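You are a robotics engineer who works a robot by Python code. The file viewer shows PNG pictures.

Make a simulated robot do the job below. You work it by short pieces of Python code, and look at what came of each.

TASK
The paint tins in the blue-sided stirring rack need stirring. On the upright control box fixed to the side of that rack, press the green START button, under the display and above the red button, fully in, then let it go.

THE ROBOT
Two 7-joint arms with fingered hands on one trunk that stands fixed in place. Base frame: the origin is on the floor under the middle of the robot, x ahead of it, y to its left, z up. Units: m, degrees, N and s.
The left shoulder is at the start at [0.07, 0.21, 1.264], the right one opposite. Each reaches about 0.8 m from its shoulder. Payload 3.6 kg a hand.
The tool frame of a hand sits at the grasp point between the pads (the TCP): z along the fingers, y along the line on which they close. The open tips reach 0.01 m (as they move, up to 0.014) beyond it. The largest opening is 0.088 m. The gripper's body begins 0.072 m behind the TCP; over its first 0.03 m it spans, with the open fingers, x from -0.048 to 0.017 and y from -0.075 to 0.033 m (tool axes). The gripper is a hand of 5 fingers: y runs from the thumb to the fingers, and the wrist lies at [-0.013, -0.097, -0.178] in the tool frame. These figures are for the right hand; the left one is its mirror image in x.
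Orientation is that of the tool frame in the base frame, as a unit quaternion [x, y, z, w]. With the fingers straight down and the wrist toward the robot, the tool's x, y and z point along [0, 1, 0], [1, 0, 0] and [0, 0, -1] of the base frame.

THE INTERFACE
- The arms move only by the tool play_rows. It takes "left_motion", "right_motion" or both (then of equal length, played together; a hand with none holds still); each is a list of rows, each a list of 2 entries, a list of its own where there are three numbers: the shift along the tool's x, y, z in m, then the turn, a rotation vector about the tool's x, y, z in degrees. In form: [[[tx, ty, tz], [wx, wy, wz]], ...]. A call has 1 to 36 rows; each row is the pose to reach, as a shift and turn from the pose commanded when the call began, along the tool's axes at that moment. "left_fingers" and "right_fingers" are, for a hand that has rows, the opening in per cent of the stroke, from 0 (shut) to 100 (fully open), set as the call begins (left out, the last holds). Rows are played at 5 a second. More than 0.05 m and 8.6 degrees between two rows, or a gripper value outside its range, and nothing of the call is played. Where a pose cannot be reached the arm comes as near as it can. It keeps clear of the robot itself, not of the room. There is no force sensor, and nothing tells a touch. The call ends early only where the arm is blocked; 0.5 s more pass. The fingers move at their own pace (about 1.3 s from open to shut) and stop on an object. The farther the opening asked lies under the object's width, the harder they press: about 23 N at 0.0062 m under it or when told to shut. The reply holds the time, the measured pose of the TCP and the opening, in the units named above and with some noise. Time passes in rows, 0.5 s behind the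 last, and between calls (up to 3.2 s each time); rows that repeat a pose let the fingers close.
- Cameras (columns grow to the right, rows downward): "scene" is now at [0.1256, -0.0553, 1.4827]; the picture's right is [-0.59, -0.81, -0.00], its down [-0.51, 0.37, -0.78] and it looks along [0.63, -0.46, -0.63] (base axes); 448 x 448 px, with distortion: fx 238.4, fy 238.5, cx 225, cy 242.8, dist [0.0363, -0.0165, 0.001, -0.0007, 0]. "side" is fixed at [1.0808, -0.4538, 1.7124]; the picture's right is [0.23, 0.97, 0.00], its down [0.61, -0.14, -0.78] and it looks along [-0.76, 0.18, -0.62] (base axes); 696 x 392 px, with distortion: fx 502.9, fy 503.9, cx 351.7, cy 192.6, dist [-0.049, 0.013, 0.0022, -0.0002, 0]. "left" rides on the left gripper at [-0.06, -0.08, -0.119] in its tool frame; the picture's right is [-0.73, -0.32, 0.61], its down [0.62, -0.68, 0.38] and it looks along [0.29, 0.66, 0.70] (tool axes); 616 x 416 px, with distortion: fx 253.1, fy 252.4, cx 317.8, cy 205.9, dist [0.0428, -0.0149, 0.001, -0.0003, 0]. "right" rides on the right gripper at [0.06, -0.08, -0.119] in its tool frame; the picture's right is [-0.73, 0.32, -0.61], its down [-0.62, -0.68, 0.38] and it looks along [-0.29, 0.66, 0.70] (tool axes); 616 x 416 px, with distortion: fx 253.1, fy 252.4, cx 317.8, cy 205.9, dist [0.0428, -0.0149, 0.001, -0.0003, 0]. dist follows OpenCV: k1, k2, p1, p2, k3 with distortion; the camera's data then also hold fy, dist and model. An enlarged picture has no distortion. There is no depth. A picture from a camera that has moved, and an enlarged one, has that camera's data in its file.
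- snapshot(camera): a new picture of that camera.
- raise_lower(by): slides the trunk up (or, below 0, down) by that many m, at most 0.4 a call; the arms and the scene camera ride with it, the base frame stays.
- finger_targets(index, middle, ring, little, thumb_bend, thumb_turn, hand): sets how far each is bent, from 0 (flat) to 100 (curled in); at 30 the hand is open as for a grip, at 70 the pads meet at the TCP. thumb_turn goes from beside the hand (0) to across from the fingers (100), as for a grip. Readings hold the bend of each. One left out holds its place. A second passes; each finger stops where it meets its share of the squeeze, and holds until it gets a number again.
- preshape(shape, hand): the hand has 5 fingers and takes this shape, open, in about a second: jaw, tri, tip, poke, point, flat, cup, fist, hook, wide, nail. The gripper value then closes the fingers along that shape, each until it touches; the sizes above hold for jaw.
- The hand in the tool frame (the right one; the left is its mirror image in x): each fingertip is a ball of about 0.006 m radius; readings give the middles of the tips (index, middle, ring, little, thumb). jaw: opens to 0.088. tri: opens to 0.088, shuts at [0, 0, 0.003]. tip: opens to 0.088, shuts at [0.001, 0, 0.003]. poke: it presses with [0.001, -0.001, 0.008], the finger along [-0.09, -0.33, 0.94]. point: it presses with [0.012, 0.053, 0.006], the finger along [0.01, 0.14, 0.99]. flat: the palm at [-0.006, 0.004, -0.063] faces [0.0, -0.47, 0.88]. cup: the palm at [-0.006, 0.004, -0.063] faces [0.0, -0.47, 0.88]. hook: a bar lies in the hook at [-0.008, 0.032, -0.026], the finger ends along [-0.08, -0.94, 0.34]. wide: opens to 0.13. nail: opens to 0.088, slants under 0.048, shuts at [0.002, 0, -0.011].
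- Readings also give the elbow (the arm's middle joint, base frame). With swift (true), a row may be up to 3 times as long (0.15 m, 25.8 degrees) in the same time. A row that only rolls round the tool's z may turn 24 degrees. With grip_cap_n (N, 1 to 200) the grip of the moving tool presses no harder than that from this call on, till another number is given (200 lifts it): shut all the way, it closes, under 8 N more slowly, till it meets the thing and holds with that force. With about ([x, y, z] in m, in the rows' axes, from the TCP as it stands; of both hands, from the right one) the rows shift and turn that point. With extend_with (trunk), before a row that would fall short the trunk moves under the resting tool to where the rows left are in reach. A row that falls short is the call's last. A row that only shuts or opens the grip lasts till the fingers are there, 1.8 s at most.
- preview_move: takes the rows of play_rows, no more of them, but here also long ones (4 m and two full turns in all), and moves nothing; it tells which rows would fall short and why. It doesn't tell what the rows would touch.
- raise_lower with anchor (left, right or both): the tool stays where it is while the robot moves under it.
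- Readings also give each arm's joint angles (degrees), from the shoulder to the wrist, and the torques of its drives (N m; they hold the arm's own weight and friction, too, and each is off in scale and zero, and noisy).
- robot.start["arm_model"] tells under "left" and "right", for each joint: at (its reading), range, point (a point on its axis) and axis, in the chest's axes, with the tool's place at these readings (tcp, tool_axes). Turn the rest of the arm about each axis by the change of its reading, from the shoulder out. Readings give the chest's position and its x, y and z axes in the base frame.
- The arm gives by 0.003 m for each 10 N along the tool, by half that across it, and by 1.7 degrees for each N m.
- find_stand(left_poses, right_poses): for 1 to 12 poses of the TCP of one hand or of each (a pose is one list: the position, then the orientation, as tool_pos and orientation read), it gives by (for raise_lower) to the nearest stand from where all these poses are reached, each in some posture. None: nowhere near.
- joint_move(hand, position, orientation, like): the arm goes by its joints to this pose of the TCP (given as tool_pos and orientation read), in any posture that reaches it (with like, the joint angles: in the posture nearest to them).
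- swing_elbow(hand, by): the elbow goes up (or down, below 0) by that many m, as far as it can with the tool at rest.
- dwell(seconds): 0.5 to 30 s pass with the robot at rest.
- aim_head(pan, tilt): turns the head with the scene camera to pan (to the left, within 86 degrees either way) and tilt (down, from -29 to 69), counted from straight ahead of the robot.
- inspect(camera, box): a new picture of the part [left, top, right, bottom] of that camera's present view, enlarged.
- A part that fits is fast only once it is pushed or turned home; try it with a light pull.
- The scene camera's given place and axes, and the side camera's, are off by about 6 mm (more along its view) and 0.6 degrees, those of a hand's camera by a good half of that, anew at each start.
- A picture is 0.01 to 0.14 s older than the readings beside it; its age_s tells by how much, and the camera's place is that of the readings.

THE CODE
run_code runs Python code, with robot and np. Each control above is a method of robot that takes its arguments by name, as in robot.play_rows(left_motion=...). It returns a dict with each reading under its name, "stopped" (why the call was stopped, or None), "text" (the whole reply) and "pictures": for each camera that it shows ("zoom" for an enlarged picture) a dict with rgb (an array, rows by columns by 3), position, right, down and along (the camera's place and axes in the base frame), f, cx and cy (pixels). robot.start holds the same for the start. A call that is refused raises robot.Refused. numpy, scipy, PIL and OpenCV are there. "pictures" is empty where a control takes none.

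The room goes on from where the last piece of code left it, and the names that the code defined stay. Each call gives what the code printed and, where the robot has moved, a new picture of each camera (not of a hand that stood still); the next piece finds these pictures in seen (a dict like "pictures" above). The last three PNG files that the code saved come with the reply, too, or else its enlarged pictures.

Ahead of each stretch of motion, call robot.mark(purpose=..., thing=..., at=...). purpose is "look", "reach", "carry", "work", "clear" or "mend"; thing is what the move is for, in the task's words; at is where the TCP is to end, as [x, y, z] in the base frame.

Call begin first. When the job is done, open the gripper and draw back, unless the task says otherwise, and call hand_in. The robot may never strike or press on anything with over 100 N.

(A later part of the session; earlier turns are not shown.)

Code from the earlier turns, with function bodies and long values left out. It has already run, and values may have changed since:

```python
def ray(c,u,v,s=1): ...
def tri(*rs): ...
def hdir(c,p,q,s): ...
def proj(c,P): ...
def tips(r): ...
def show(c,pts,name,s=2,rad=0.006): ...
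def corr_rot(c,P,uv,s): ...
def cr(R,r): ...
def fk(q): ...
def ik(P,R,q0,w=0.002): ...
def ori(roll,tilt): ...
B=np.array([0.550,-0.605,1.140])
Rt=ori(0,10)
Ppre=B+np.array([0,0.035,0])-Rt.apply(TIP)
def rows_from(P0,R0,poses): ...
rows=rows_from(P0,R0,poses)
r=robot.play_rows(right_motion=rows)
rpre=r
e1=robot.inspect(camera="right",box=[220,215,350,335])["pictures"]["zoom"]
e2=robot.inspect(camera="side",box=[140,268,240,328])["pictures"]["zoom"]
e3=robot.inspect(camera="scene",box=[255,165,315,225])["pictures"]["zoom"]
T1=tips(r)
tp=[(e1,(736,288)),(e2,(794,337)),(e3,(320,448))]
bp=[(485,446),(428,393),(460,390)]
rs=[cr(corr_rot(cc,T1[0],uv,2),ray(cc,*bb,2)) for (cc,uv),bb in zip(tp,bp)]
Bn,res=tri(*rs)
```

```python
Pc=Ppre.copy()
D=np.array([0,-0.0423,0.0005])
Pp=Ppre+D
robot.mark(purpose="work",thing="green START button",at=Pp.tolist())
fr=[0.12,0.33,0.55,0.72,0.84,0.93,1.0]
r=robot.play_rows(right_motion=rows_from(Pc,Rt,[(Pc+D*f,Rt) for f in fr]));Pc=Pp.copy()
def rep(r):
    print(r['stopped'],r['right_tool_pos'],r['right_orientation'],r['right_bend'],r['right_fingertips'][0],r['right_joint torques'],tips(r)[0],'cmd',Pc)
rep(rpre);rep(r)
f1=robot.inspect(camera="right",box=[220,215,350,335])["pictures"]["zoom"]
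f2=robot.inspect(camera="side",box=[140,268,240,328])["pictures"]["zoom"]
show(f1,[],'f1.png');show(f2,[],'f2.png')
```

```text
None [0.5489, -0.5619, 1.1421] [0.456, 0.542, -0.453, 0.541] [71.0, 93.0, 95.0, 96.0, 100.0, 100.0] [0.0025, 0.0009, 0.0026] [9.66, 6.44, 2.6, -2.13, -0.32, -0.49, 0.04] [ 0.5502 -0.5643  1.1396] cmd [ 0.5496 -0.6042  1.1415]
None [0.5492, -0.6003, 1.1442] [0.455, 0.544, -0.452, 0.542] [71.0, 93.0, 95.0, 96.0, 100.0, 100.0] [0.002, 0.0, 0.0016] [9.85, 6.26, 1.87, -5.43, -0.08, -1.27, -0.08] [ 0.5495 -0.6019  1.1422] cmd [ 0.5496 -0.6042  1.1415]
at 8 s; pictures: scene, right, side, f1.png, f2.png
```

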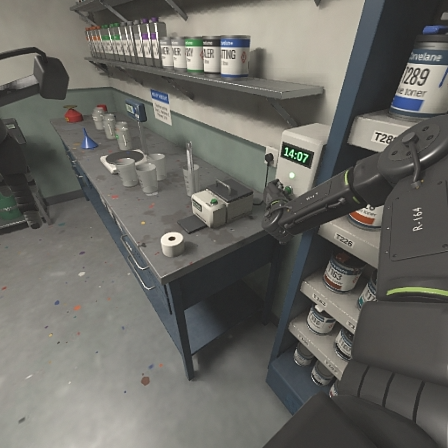

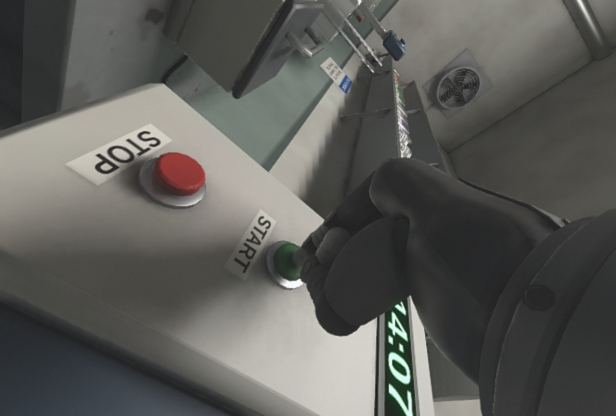

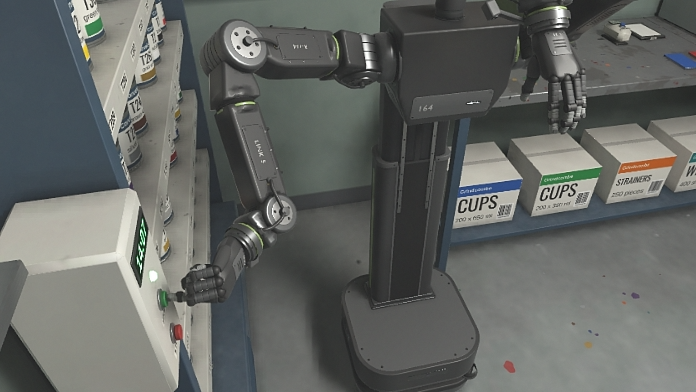

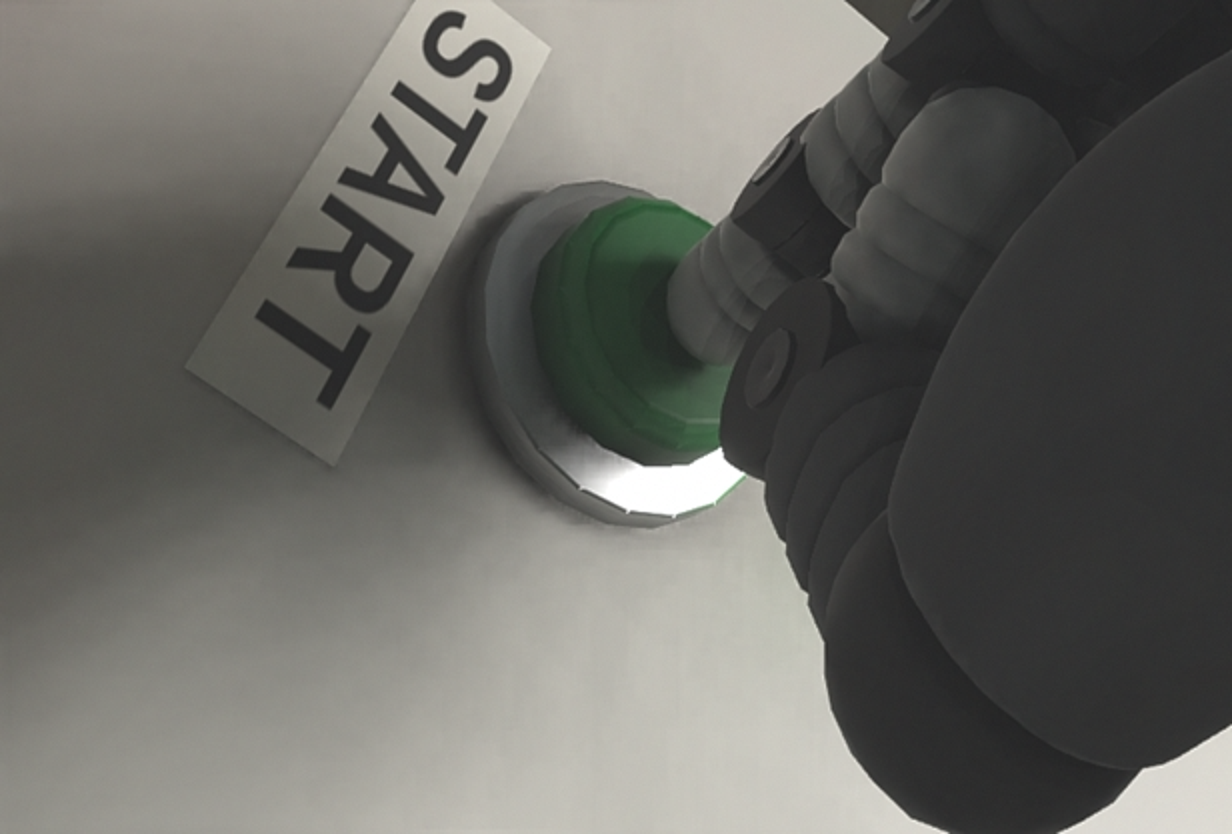

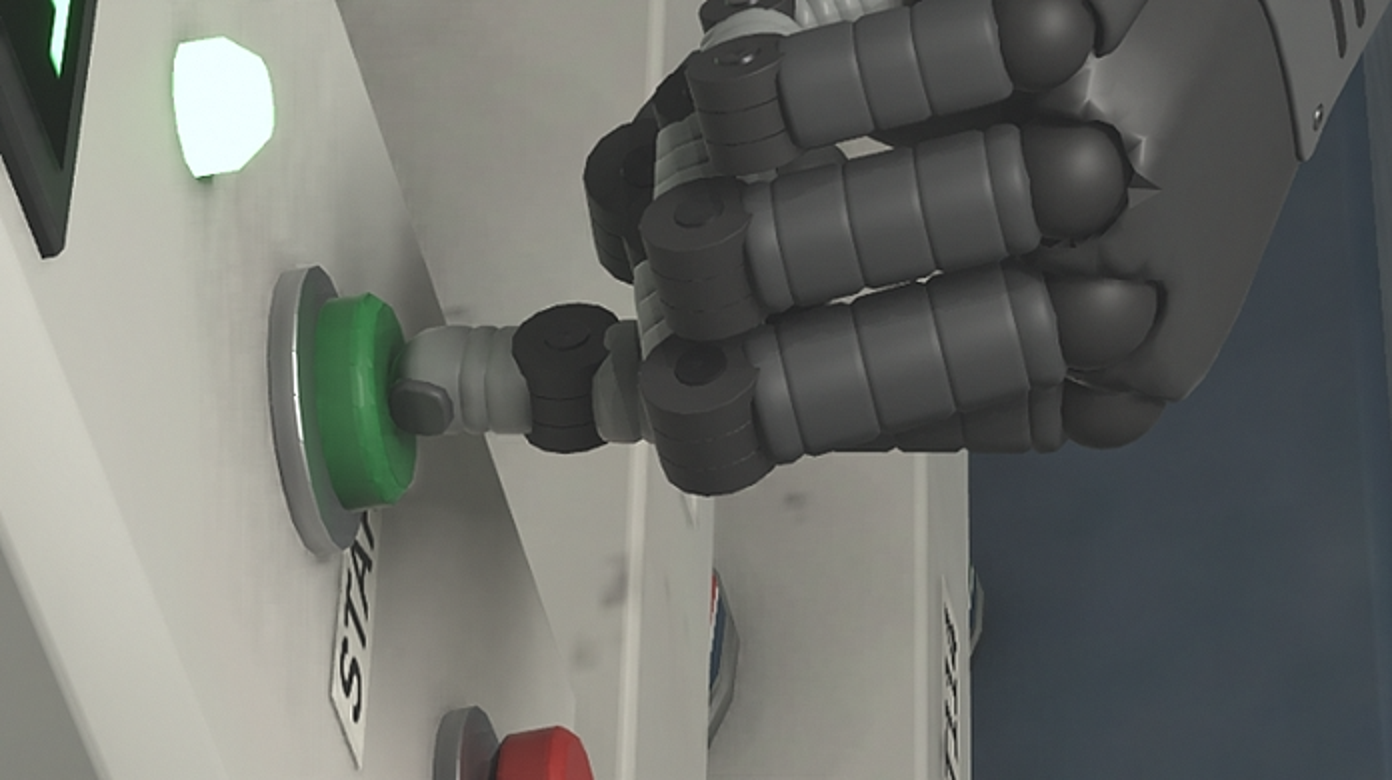

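```python
D=np.array([0,-0.0025,0])
robot.mark(purpose="work",thing="green START button",at=(Pc+D).tolist())
r=robot.play_rows(right_motion=rows_from(Pc,Rt,[(Pc+D,Rt)]));Pc=Pc+D
rep(r)
g2=robot.inspect(camera="side",box=[140,268,240,328])["pictures"]["zoom"]
show(g2,[],'g2.png')
for nm,z in (('free',e2),('pressed',f2),('further',g2)):
    im=z['rgb'].astype(int)[130:270,130:260];m=(im[...,1]-im[...,0]>20)&(im[...,1]-im[...,2]>15)
    print(nm,[int(np.where(m[v])[0].max()) for v in (25,30,95,100,105,110)])
```

```text
None [0.5495, -0.6002, 1.1442] [0.455, 0.543, -0.451, 0.542] [71.0, 93.0, 95.0, 96.0, 100.0, 100.0] [0.002, 0.0, 0.0016] [9.04, 5.02, 0.94, -6.84, 0.52, -1.59, -0.12] [ 0.5498 -0.6018  1.1422] cmd [ 0.5496 -0.6067  1.1415]
free [86, 88, 96, 95, 94, 92]
pressed [65, 67, 75, 76, 75, 74]
further [65, 67, 75, 76, 75, 74]
at 10 s; pictures: scene, side, g2.png
```

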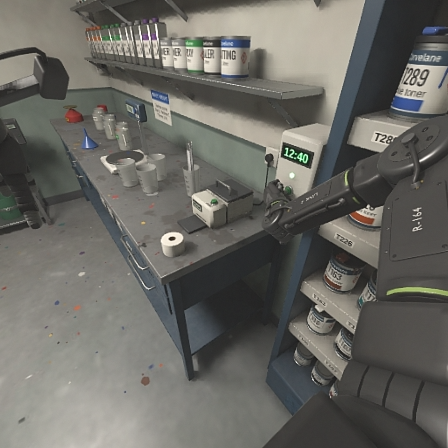

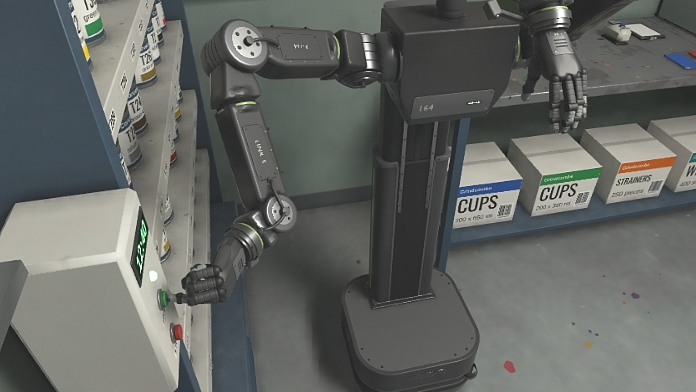

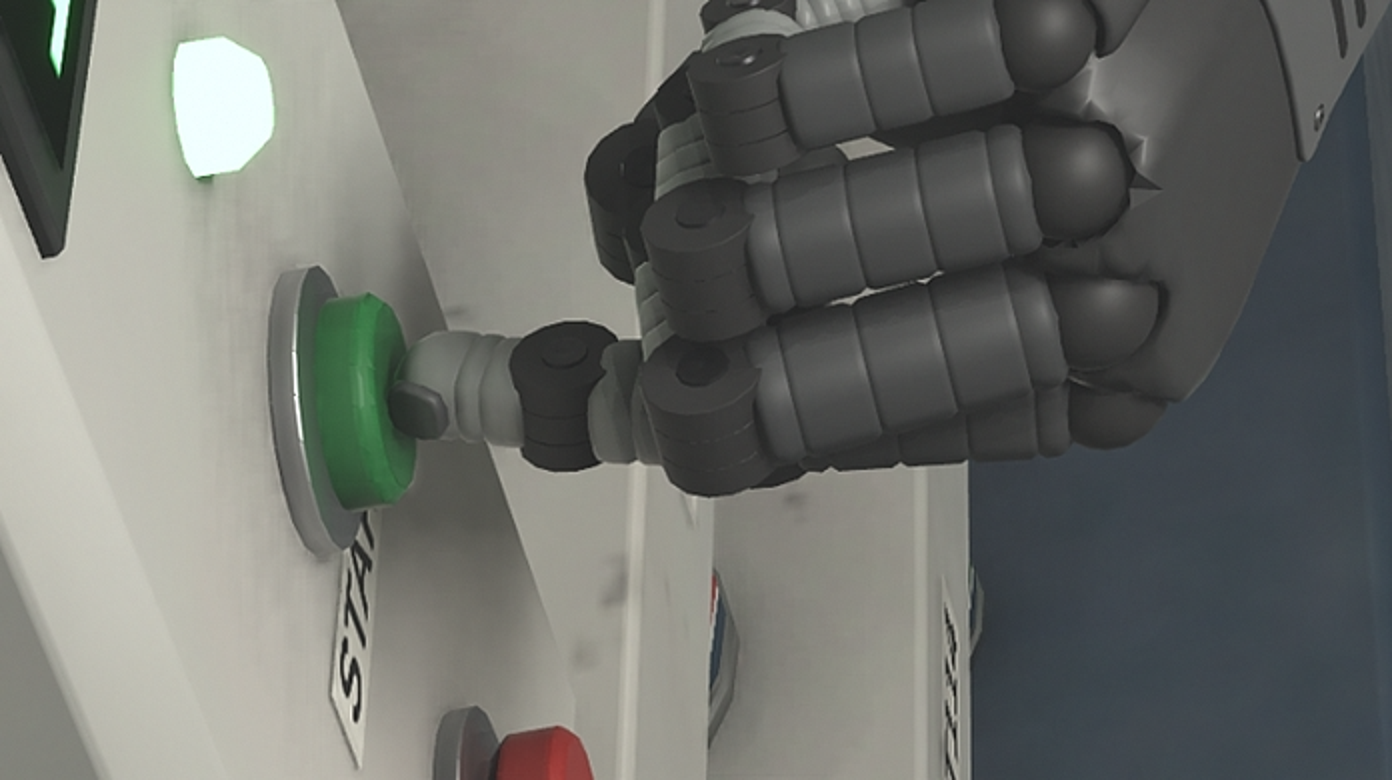

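```python
D=np.array([0,0.13,0])
fr=[0.08,0.24,0.46,0.68,0.86,0.96,1.0]
rows=rows_from(Pc,Rt,[(Pc+D*f,Rt) for f in fr])
pv=robot.preview_move(right_motion=rows)['text'];print(pv)
if 'every row is in reach' in pv:
    robot.mark(purpose="clear",thing="green START button",at=(Pc+D).tolist())
    r=robot.play_rows(right_motion=rows);Pc=Pc+D
    rep(r)
    r=robot.preshape(shape="jaw",hand="right")
    print(r['text'])
    h2=robot.inspect(camera="side",box=[140,268,240,328])["pictures"]["zoom"]
    h1=robot.inspect(camera="scene",box=[255,125,345,235])["pictures"]["zoom"]
    im=h2['rgb'].astype(int)[130:270,130:260];m=(im[...,1]-im[...,0]>20)&(im[...,1]-im[...,2]>15)
    print([int(np.where(m[v])[0].max()) for v in (25,30,95,100,105,110)])
```

```text
right hand would fall short: row 6, 7 (row 6: joint 2, 6 at its end (1 is at the shoulder); short by 0.014 m and 0.0 degrees; another posture of the arm reaches the last pose; with extend_with the robot looks for a place from which the rows are in reach)
right fingertips at the last pose, as now bent (base frame): [[0.549, -0.48, 1.141], [0.538, -0.438, 1.151], [0.535, -0.431, 1.164], [0.533, -0.427, 1.174], [0.54, -0.444, 1.138]]
at 12 s; pictures: scene, side
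```

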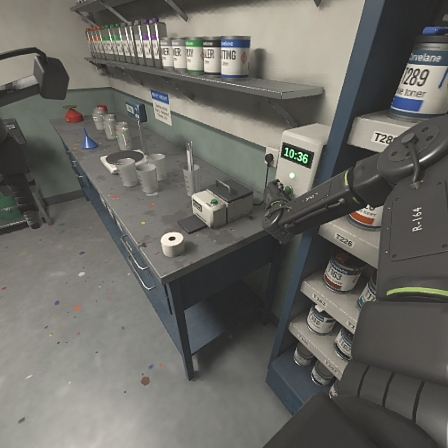

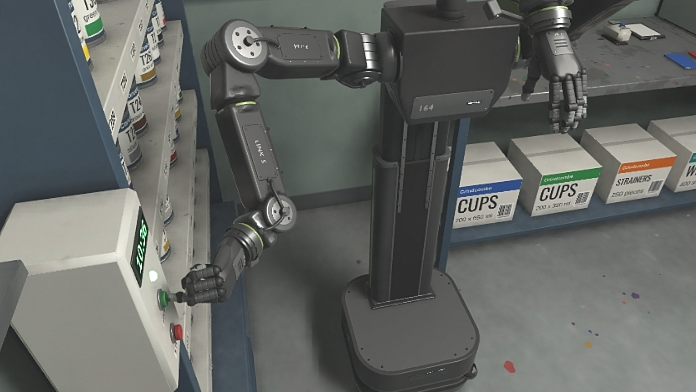

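```python
fr=[0.08,0.22,0.40,0.58,0.75,0.88,0.96,1.0]
done=False
for D,side,tilt in ((np.array([0,0.13,0]),np.array([0,0,0.02]),30),(np.array([0,0.12,0]),np.array([-0.03,0,0.03]),35),(np.array([0,0.09,0]),np.zeros(3),15)):
    ps=[]
    for f in fr:
        g=max(0,(f-0.22)/0.78)
        ps.append((Pc+D*f+side*g,ori(0,10+(tilt-10)*g)))
    rows=rows_from(Pc,Rt,ps)
    pv=robot.preview_move(right_motion=rows)['text'];print(pv)
    if 'every row is in reach' in pv:
        robot.mark(purpose="clear",thing="green START button",at=ps[-1][0].tolist())
        r=robot.play_rows(right_motion=rows);Pc,Rt=ps[-1]
        rep(r);done=True
        break
if done and r['stopped'] is None:
    r=robot.preshape(shape="jaw",hand="right")
    print(r['text'])
    h2=robot.inspect(camera="side",box=[140,268,240,328])["pictures"]["zoom"]
    h1=robot.inspect(camera="scene",box=[255,125,345,235])["pictures"]["zoom"]
    im=h2['rgb'].astype(int)[130:270,130:260];m=(im[...,1]-im[...,0]>20)&(im[...,1]-im[...,2]>15)
    print([int(np.where(m[v])[0].max()) for v in (25,30,95,100,105,110)])
```

```text
every row is in reach
right fingertips at the last pose, as now bent (base frame): [[0.55, -0.479, 1.161], [0.525, -0.444, 1.171], [0.52, -0.439, 1.184], [0.517, -0.435, 1.194], [0.529, -0.449, 1.158]]
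None [0.5495, -0.4771, 1.164] [0.355, 0.614, -0.351, 0.611] [71.0, 93.0, 95.0, 96.0, 100.0, 100.0] [0.0027, 0.0003, 0.0041] [8.78, 7.38, 3.01, -1.74, -0.39, -0.55, -0.01] [ 0.5518 -0.4805  1.1613] cmd [ 0.5496 -0.4767  1.1615]
clock: 17.1
left_tool_pos: [0.4748, -0.0185, 1.3307]
left_orientation: [0.707, 0.707, 0.0, 0.0]
left_gripper_width: 0.0878
left_shape: jaw
left_bend: [30.0, 30.0, 30.0, 30.0, 30.0, 97.0]
left_fingertips: [[-0.0054, 0.0477, 0.0017], [0.0084, 0.0499, 0.0032], [0.0222, 0.0508, -0.0002], [0.0357, 0.0481, -0.0157], [-0.0004, -0.0507, 0.0011]]
left_joint angles: [138.4, 16.6, -101.6, 95.5, 100.2, -80.9, 77.0]
left_joint torques: [10.19, 1.7, 3.44, -4.5, -0.47, 0.06, -0.12]
left_elbow: [0.2741, 0.2717, 1.4881]
right_tool_pos: [0.5493, -0.4772, 1.1639]
right_orientation: [0.355, 0.614, -0.351, 0.611]
right_gripper_width: 0.0809
right_shape: jaw
right_bend: [32.0, 35.0, 35.0, 41.0, 33.0, 98.0]
right_fingertips: [[0.0035, 0.0478, 0.0025], [-0.0085, 0.0436, 0.0038], [-0.0229, 0.0441, 0.0014], [-0.0356, 0.0402, -0.0122], [-0.0003, -0.0482, 0.0023]]
right_joint angles: [-35.3, 123.7, -0.4, 119.1, -14.3, -69.3, 51.5]
right_joint torques: [8.44, 8.27, 3.15, -1.56, -0.41, -0.5, 0.04]
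right_elbow: [0.1917, -0.4646, 1.3882]
trunk travel left (down, up): [-0.8, 0.14]
chest position: [0.0028, -0.0022, 1.2651]
chest axes: [[1.0, 0.0, -0.0025], [0.0, 1.0, 0.0013], [0.0025, -0.0013, 1.0]]
head pan, tilt: [-36.0, 39.0]
[86, 88, 96, 95, 94, 92]
at 18 s; pictures: scene, right, left, side, 030_zoom.png, 031_zoom.png
```

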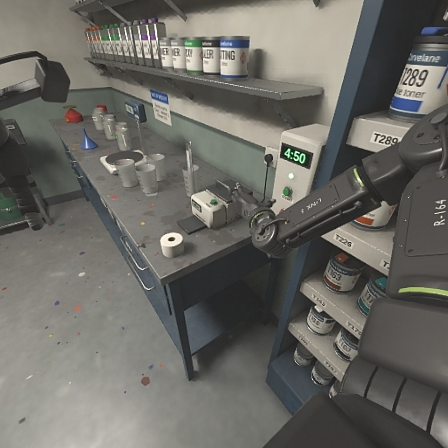

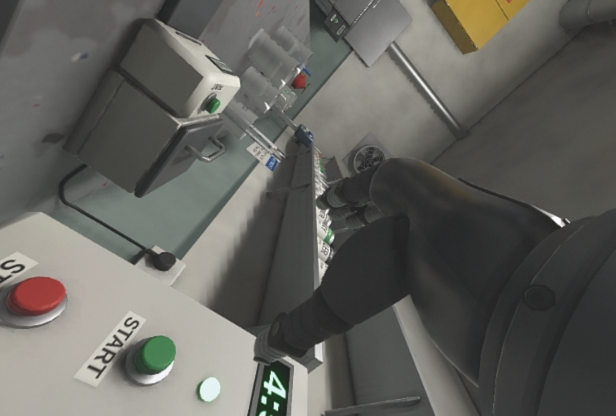

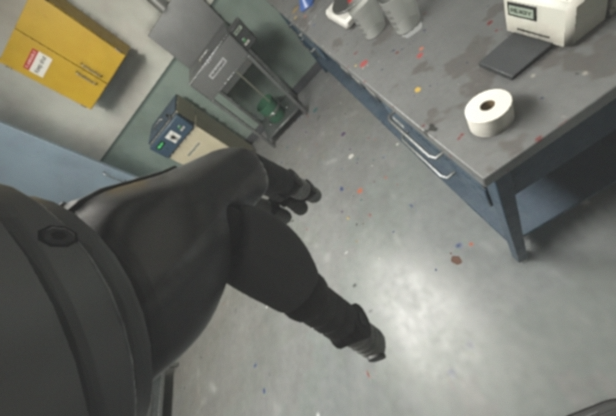

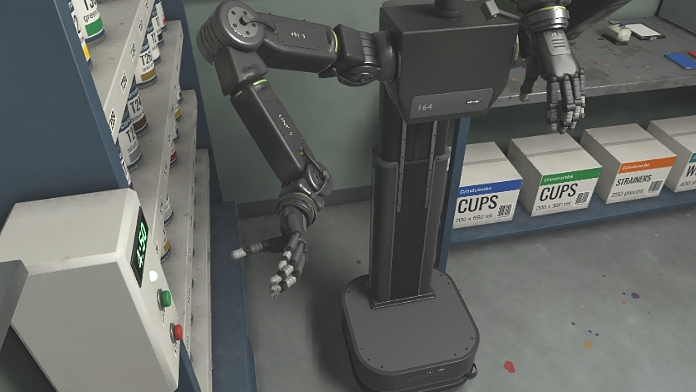

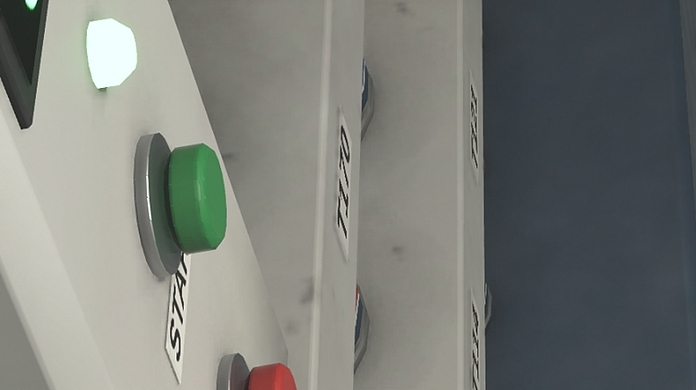

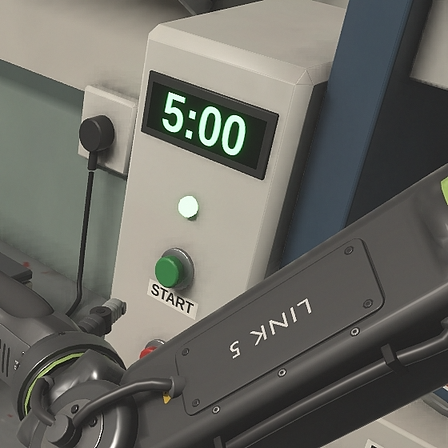

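Request:
hand_in()

```text
Handed in.
```

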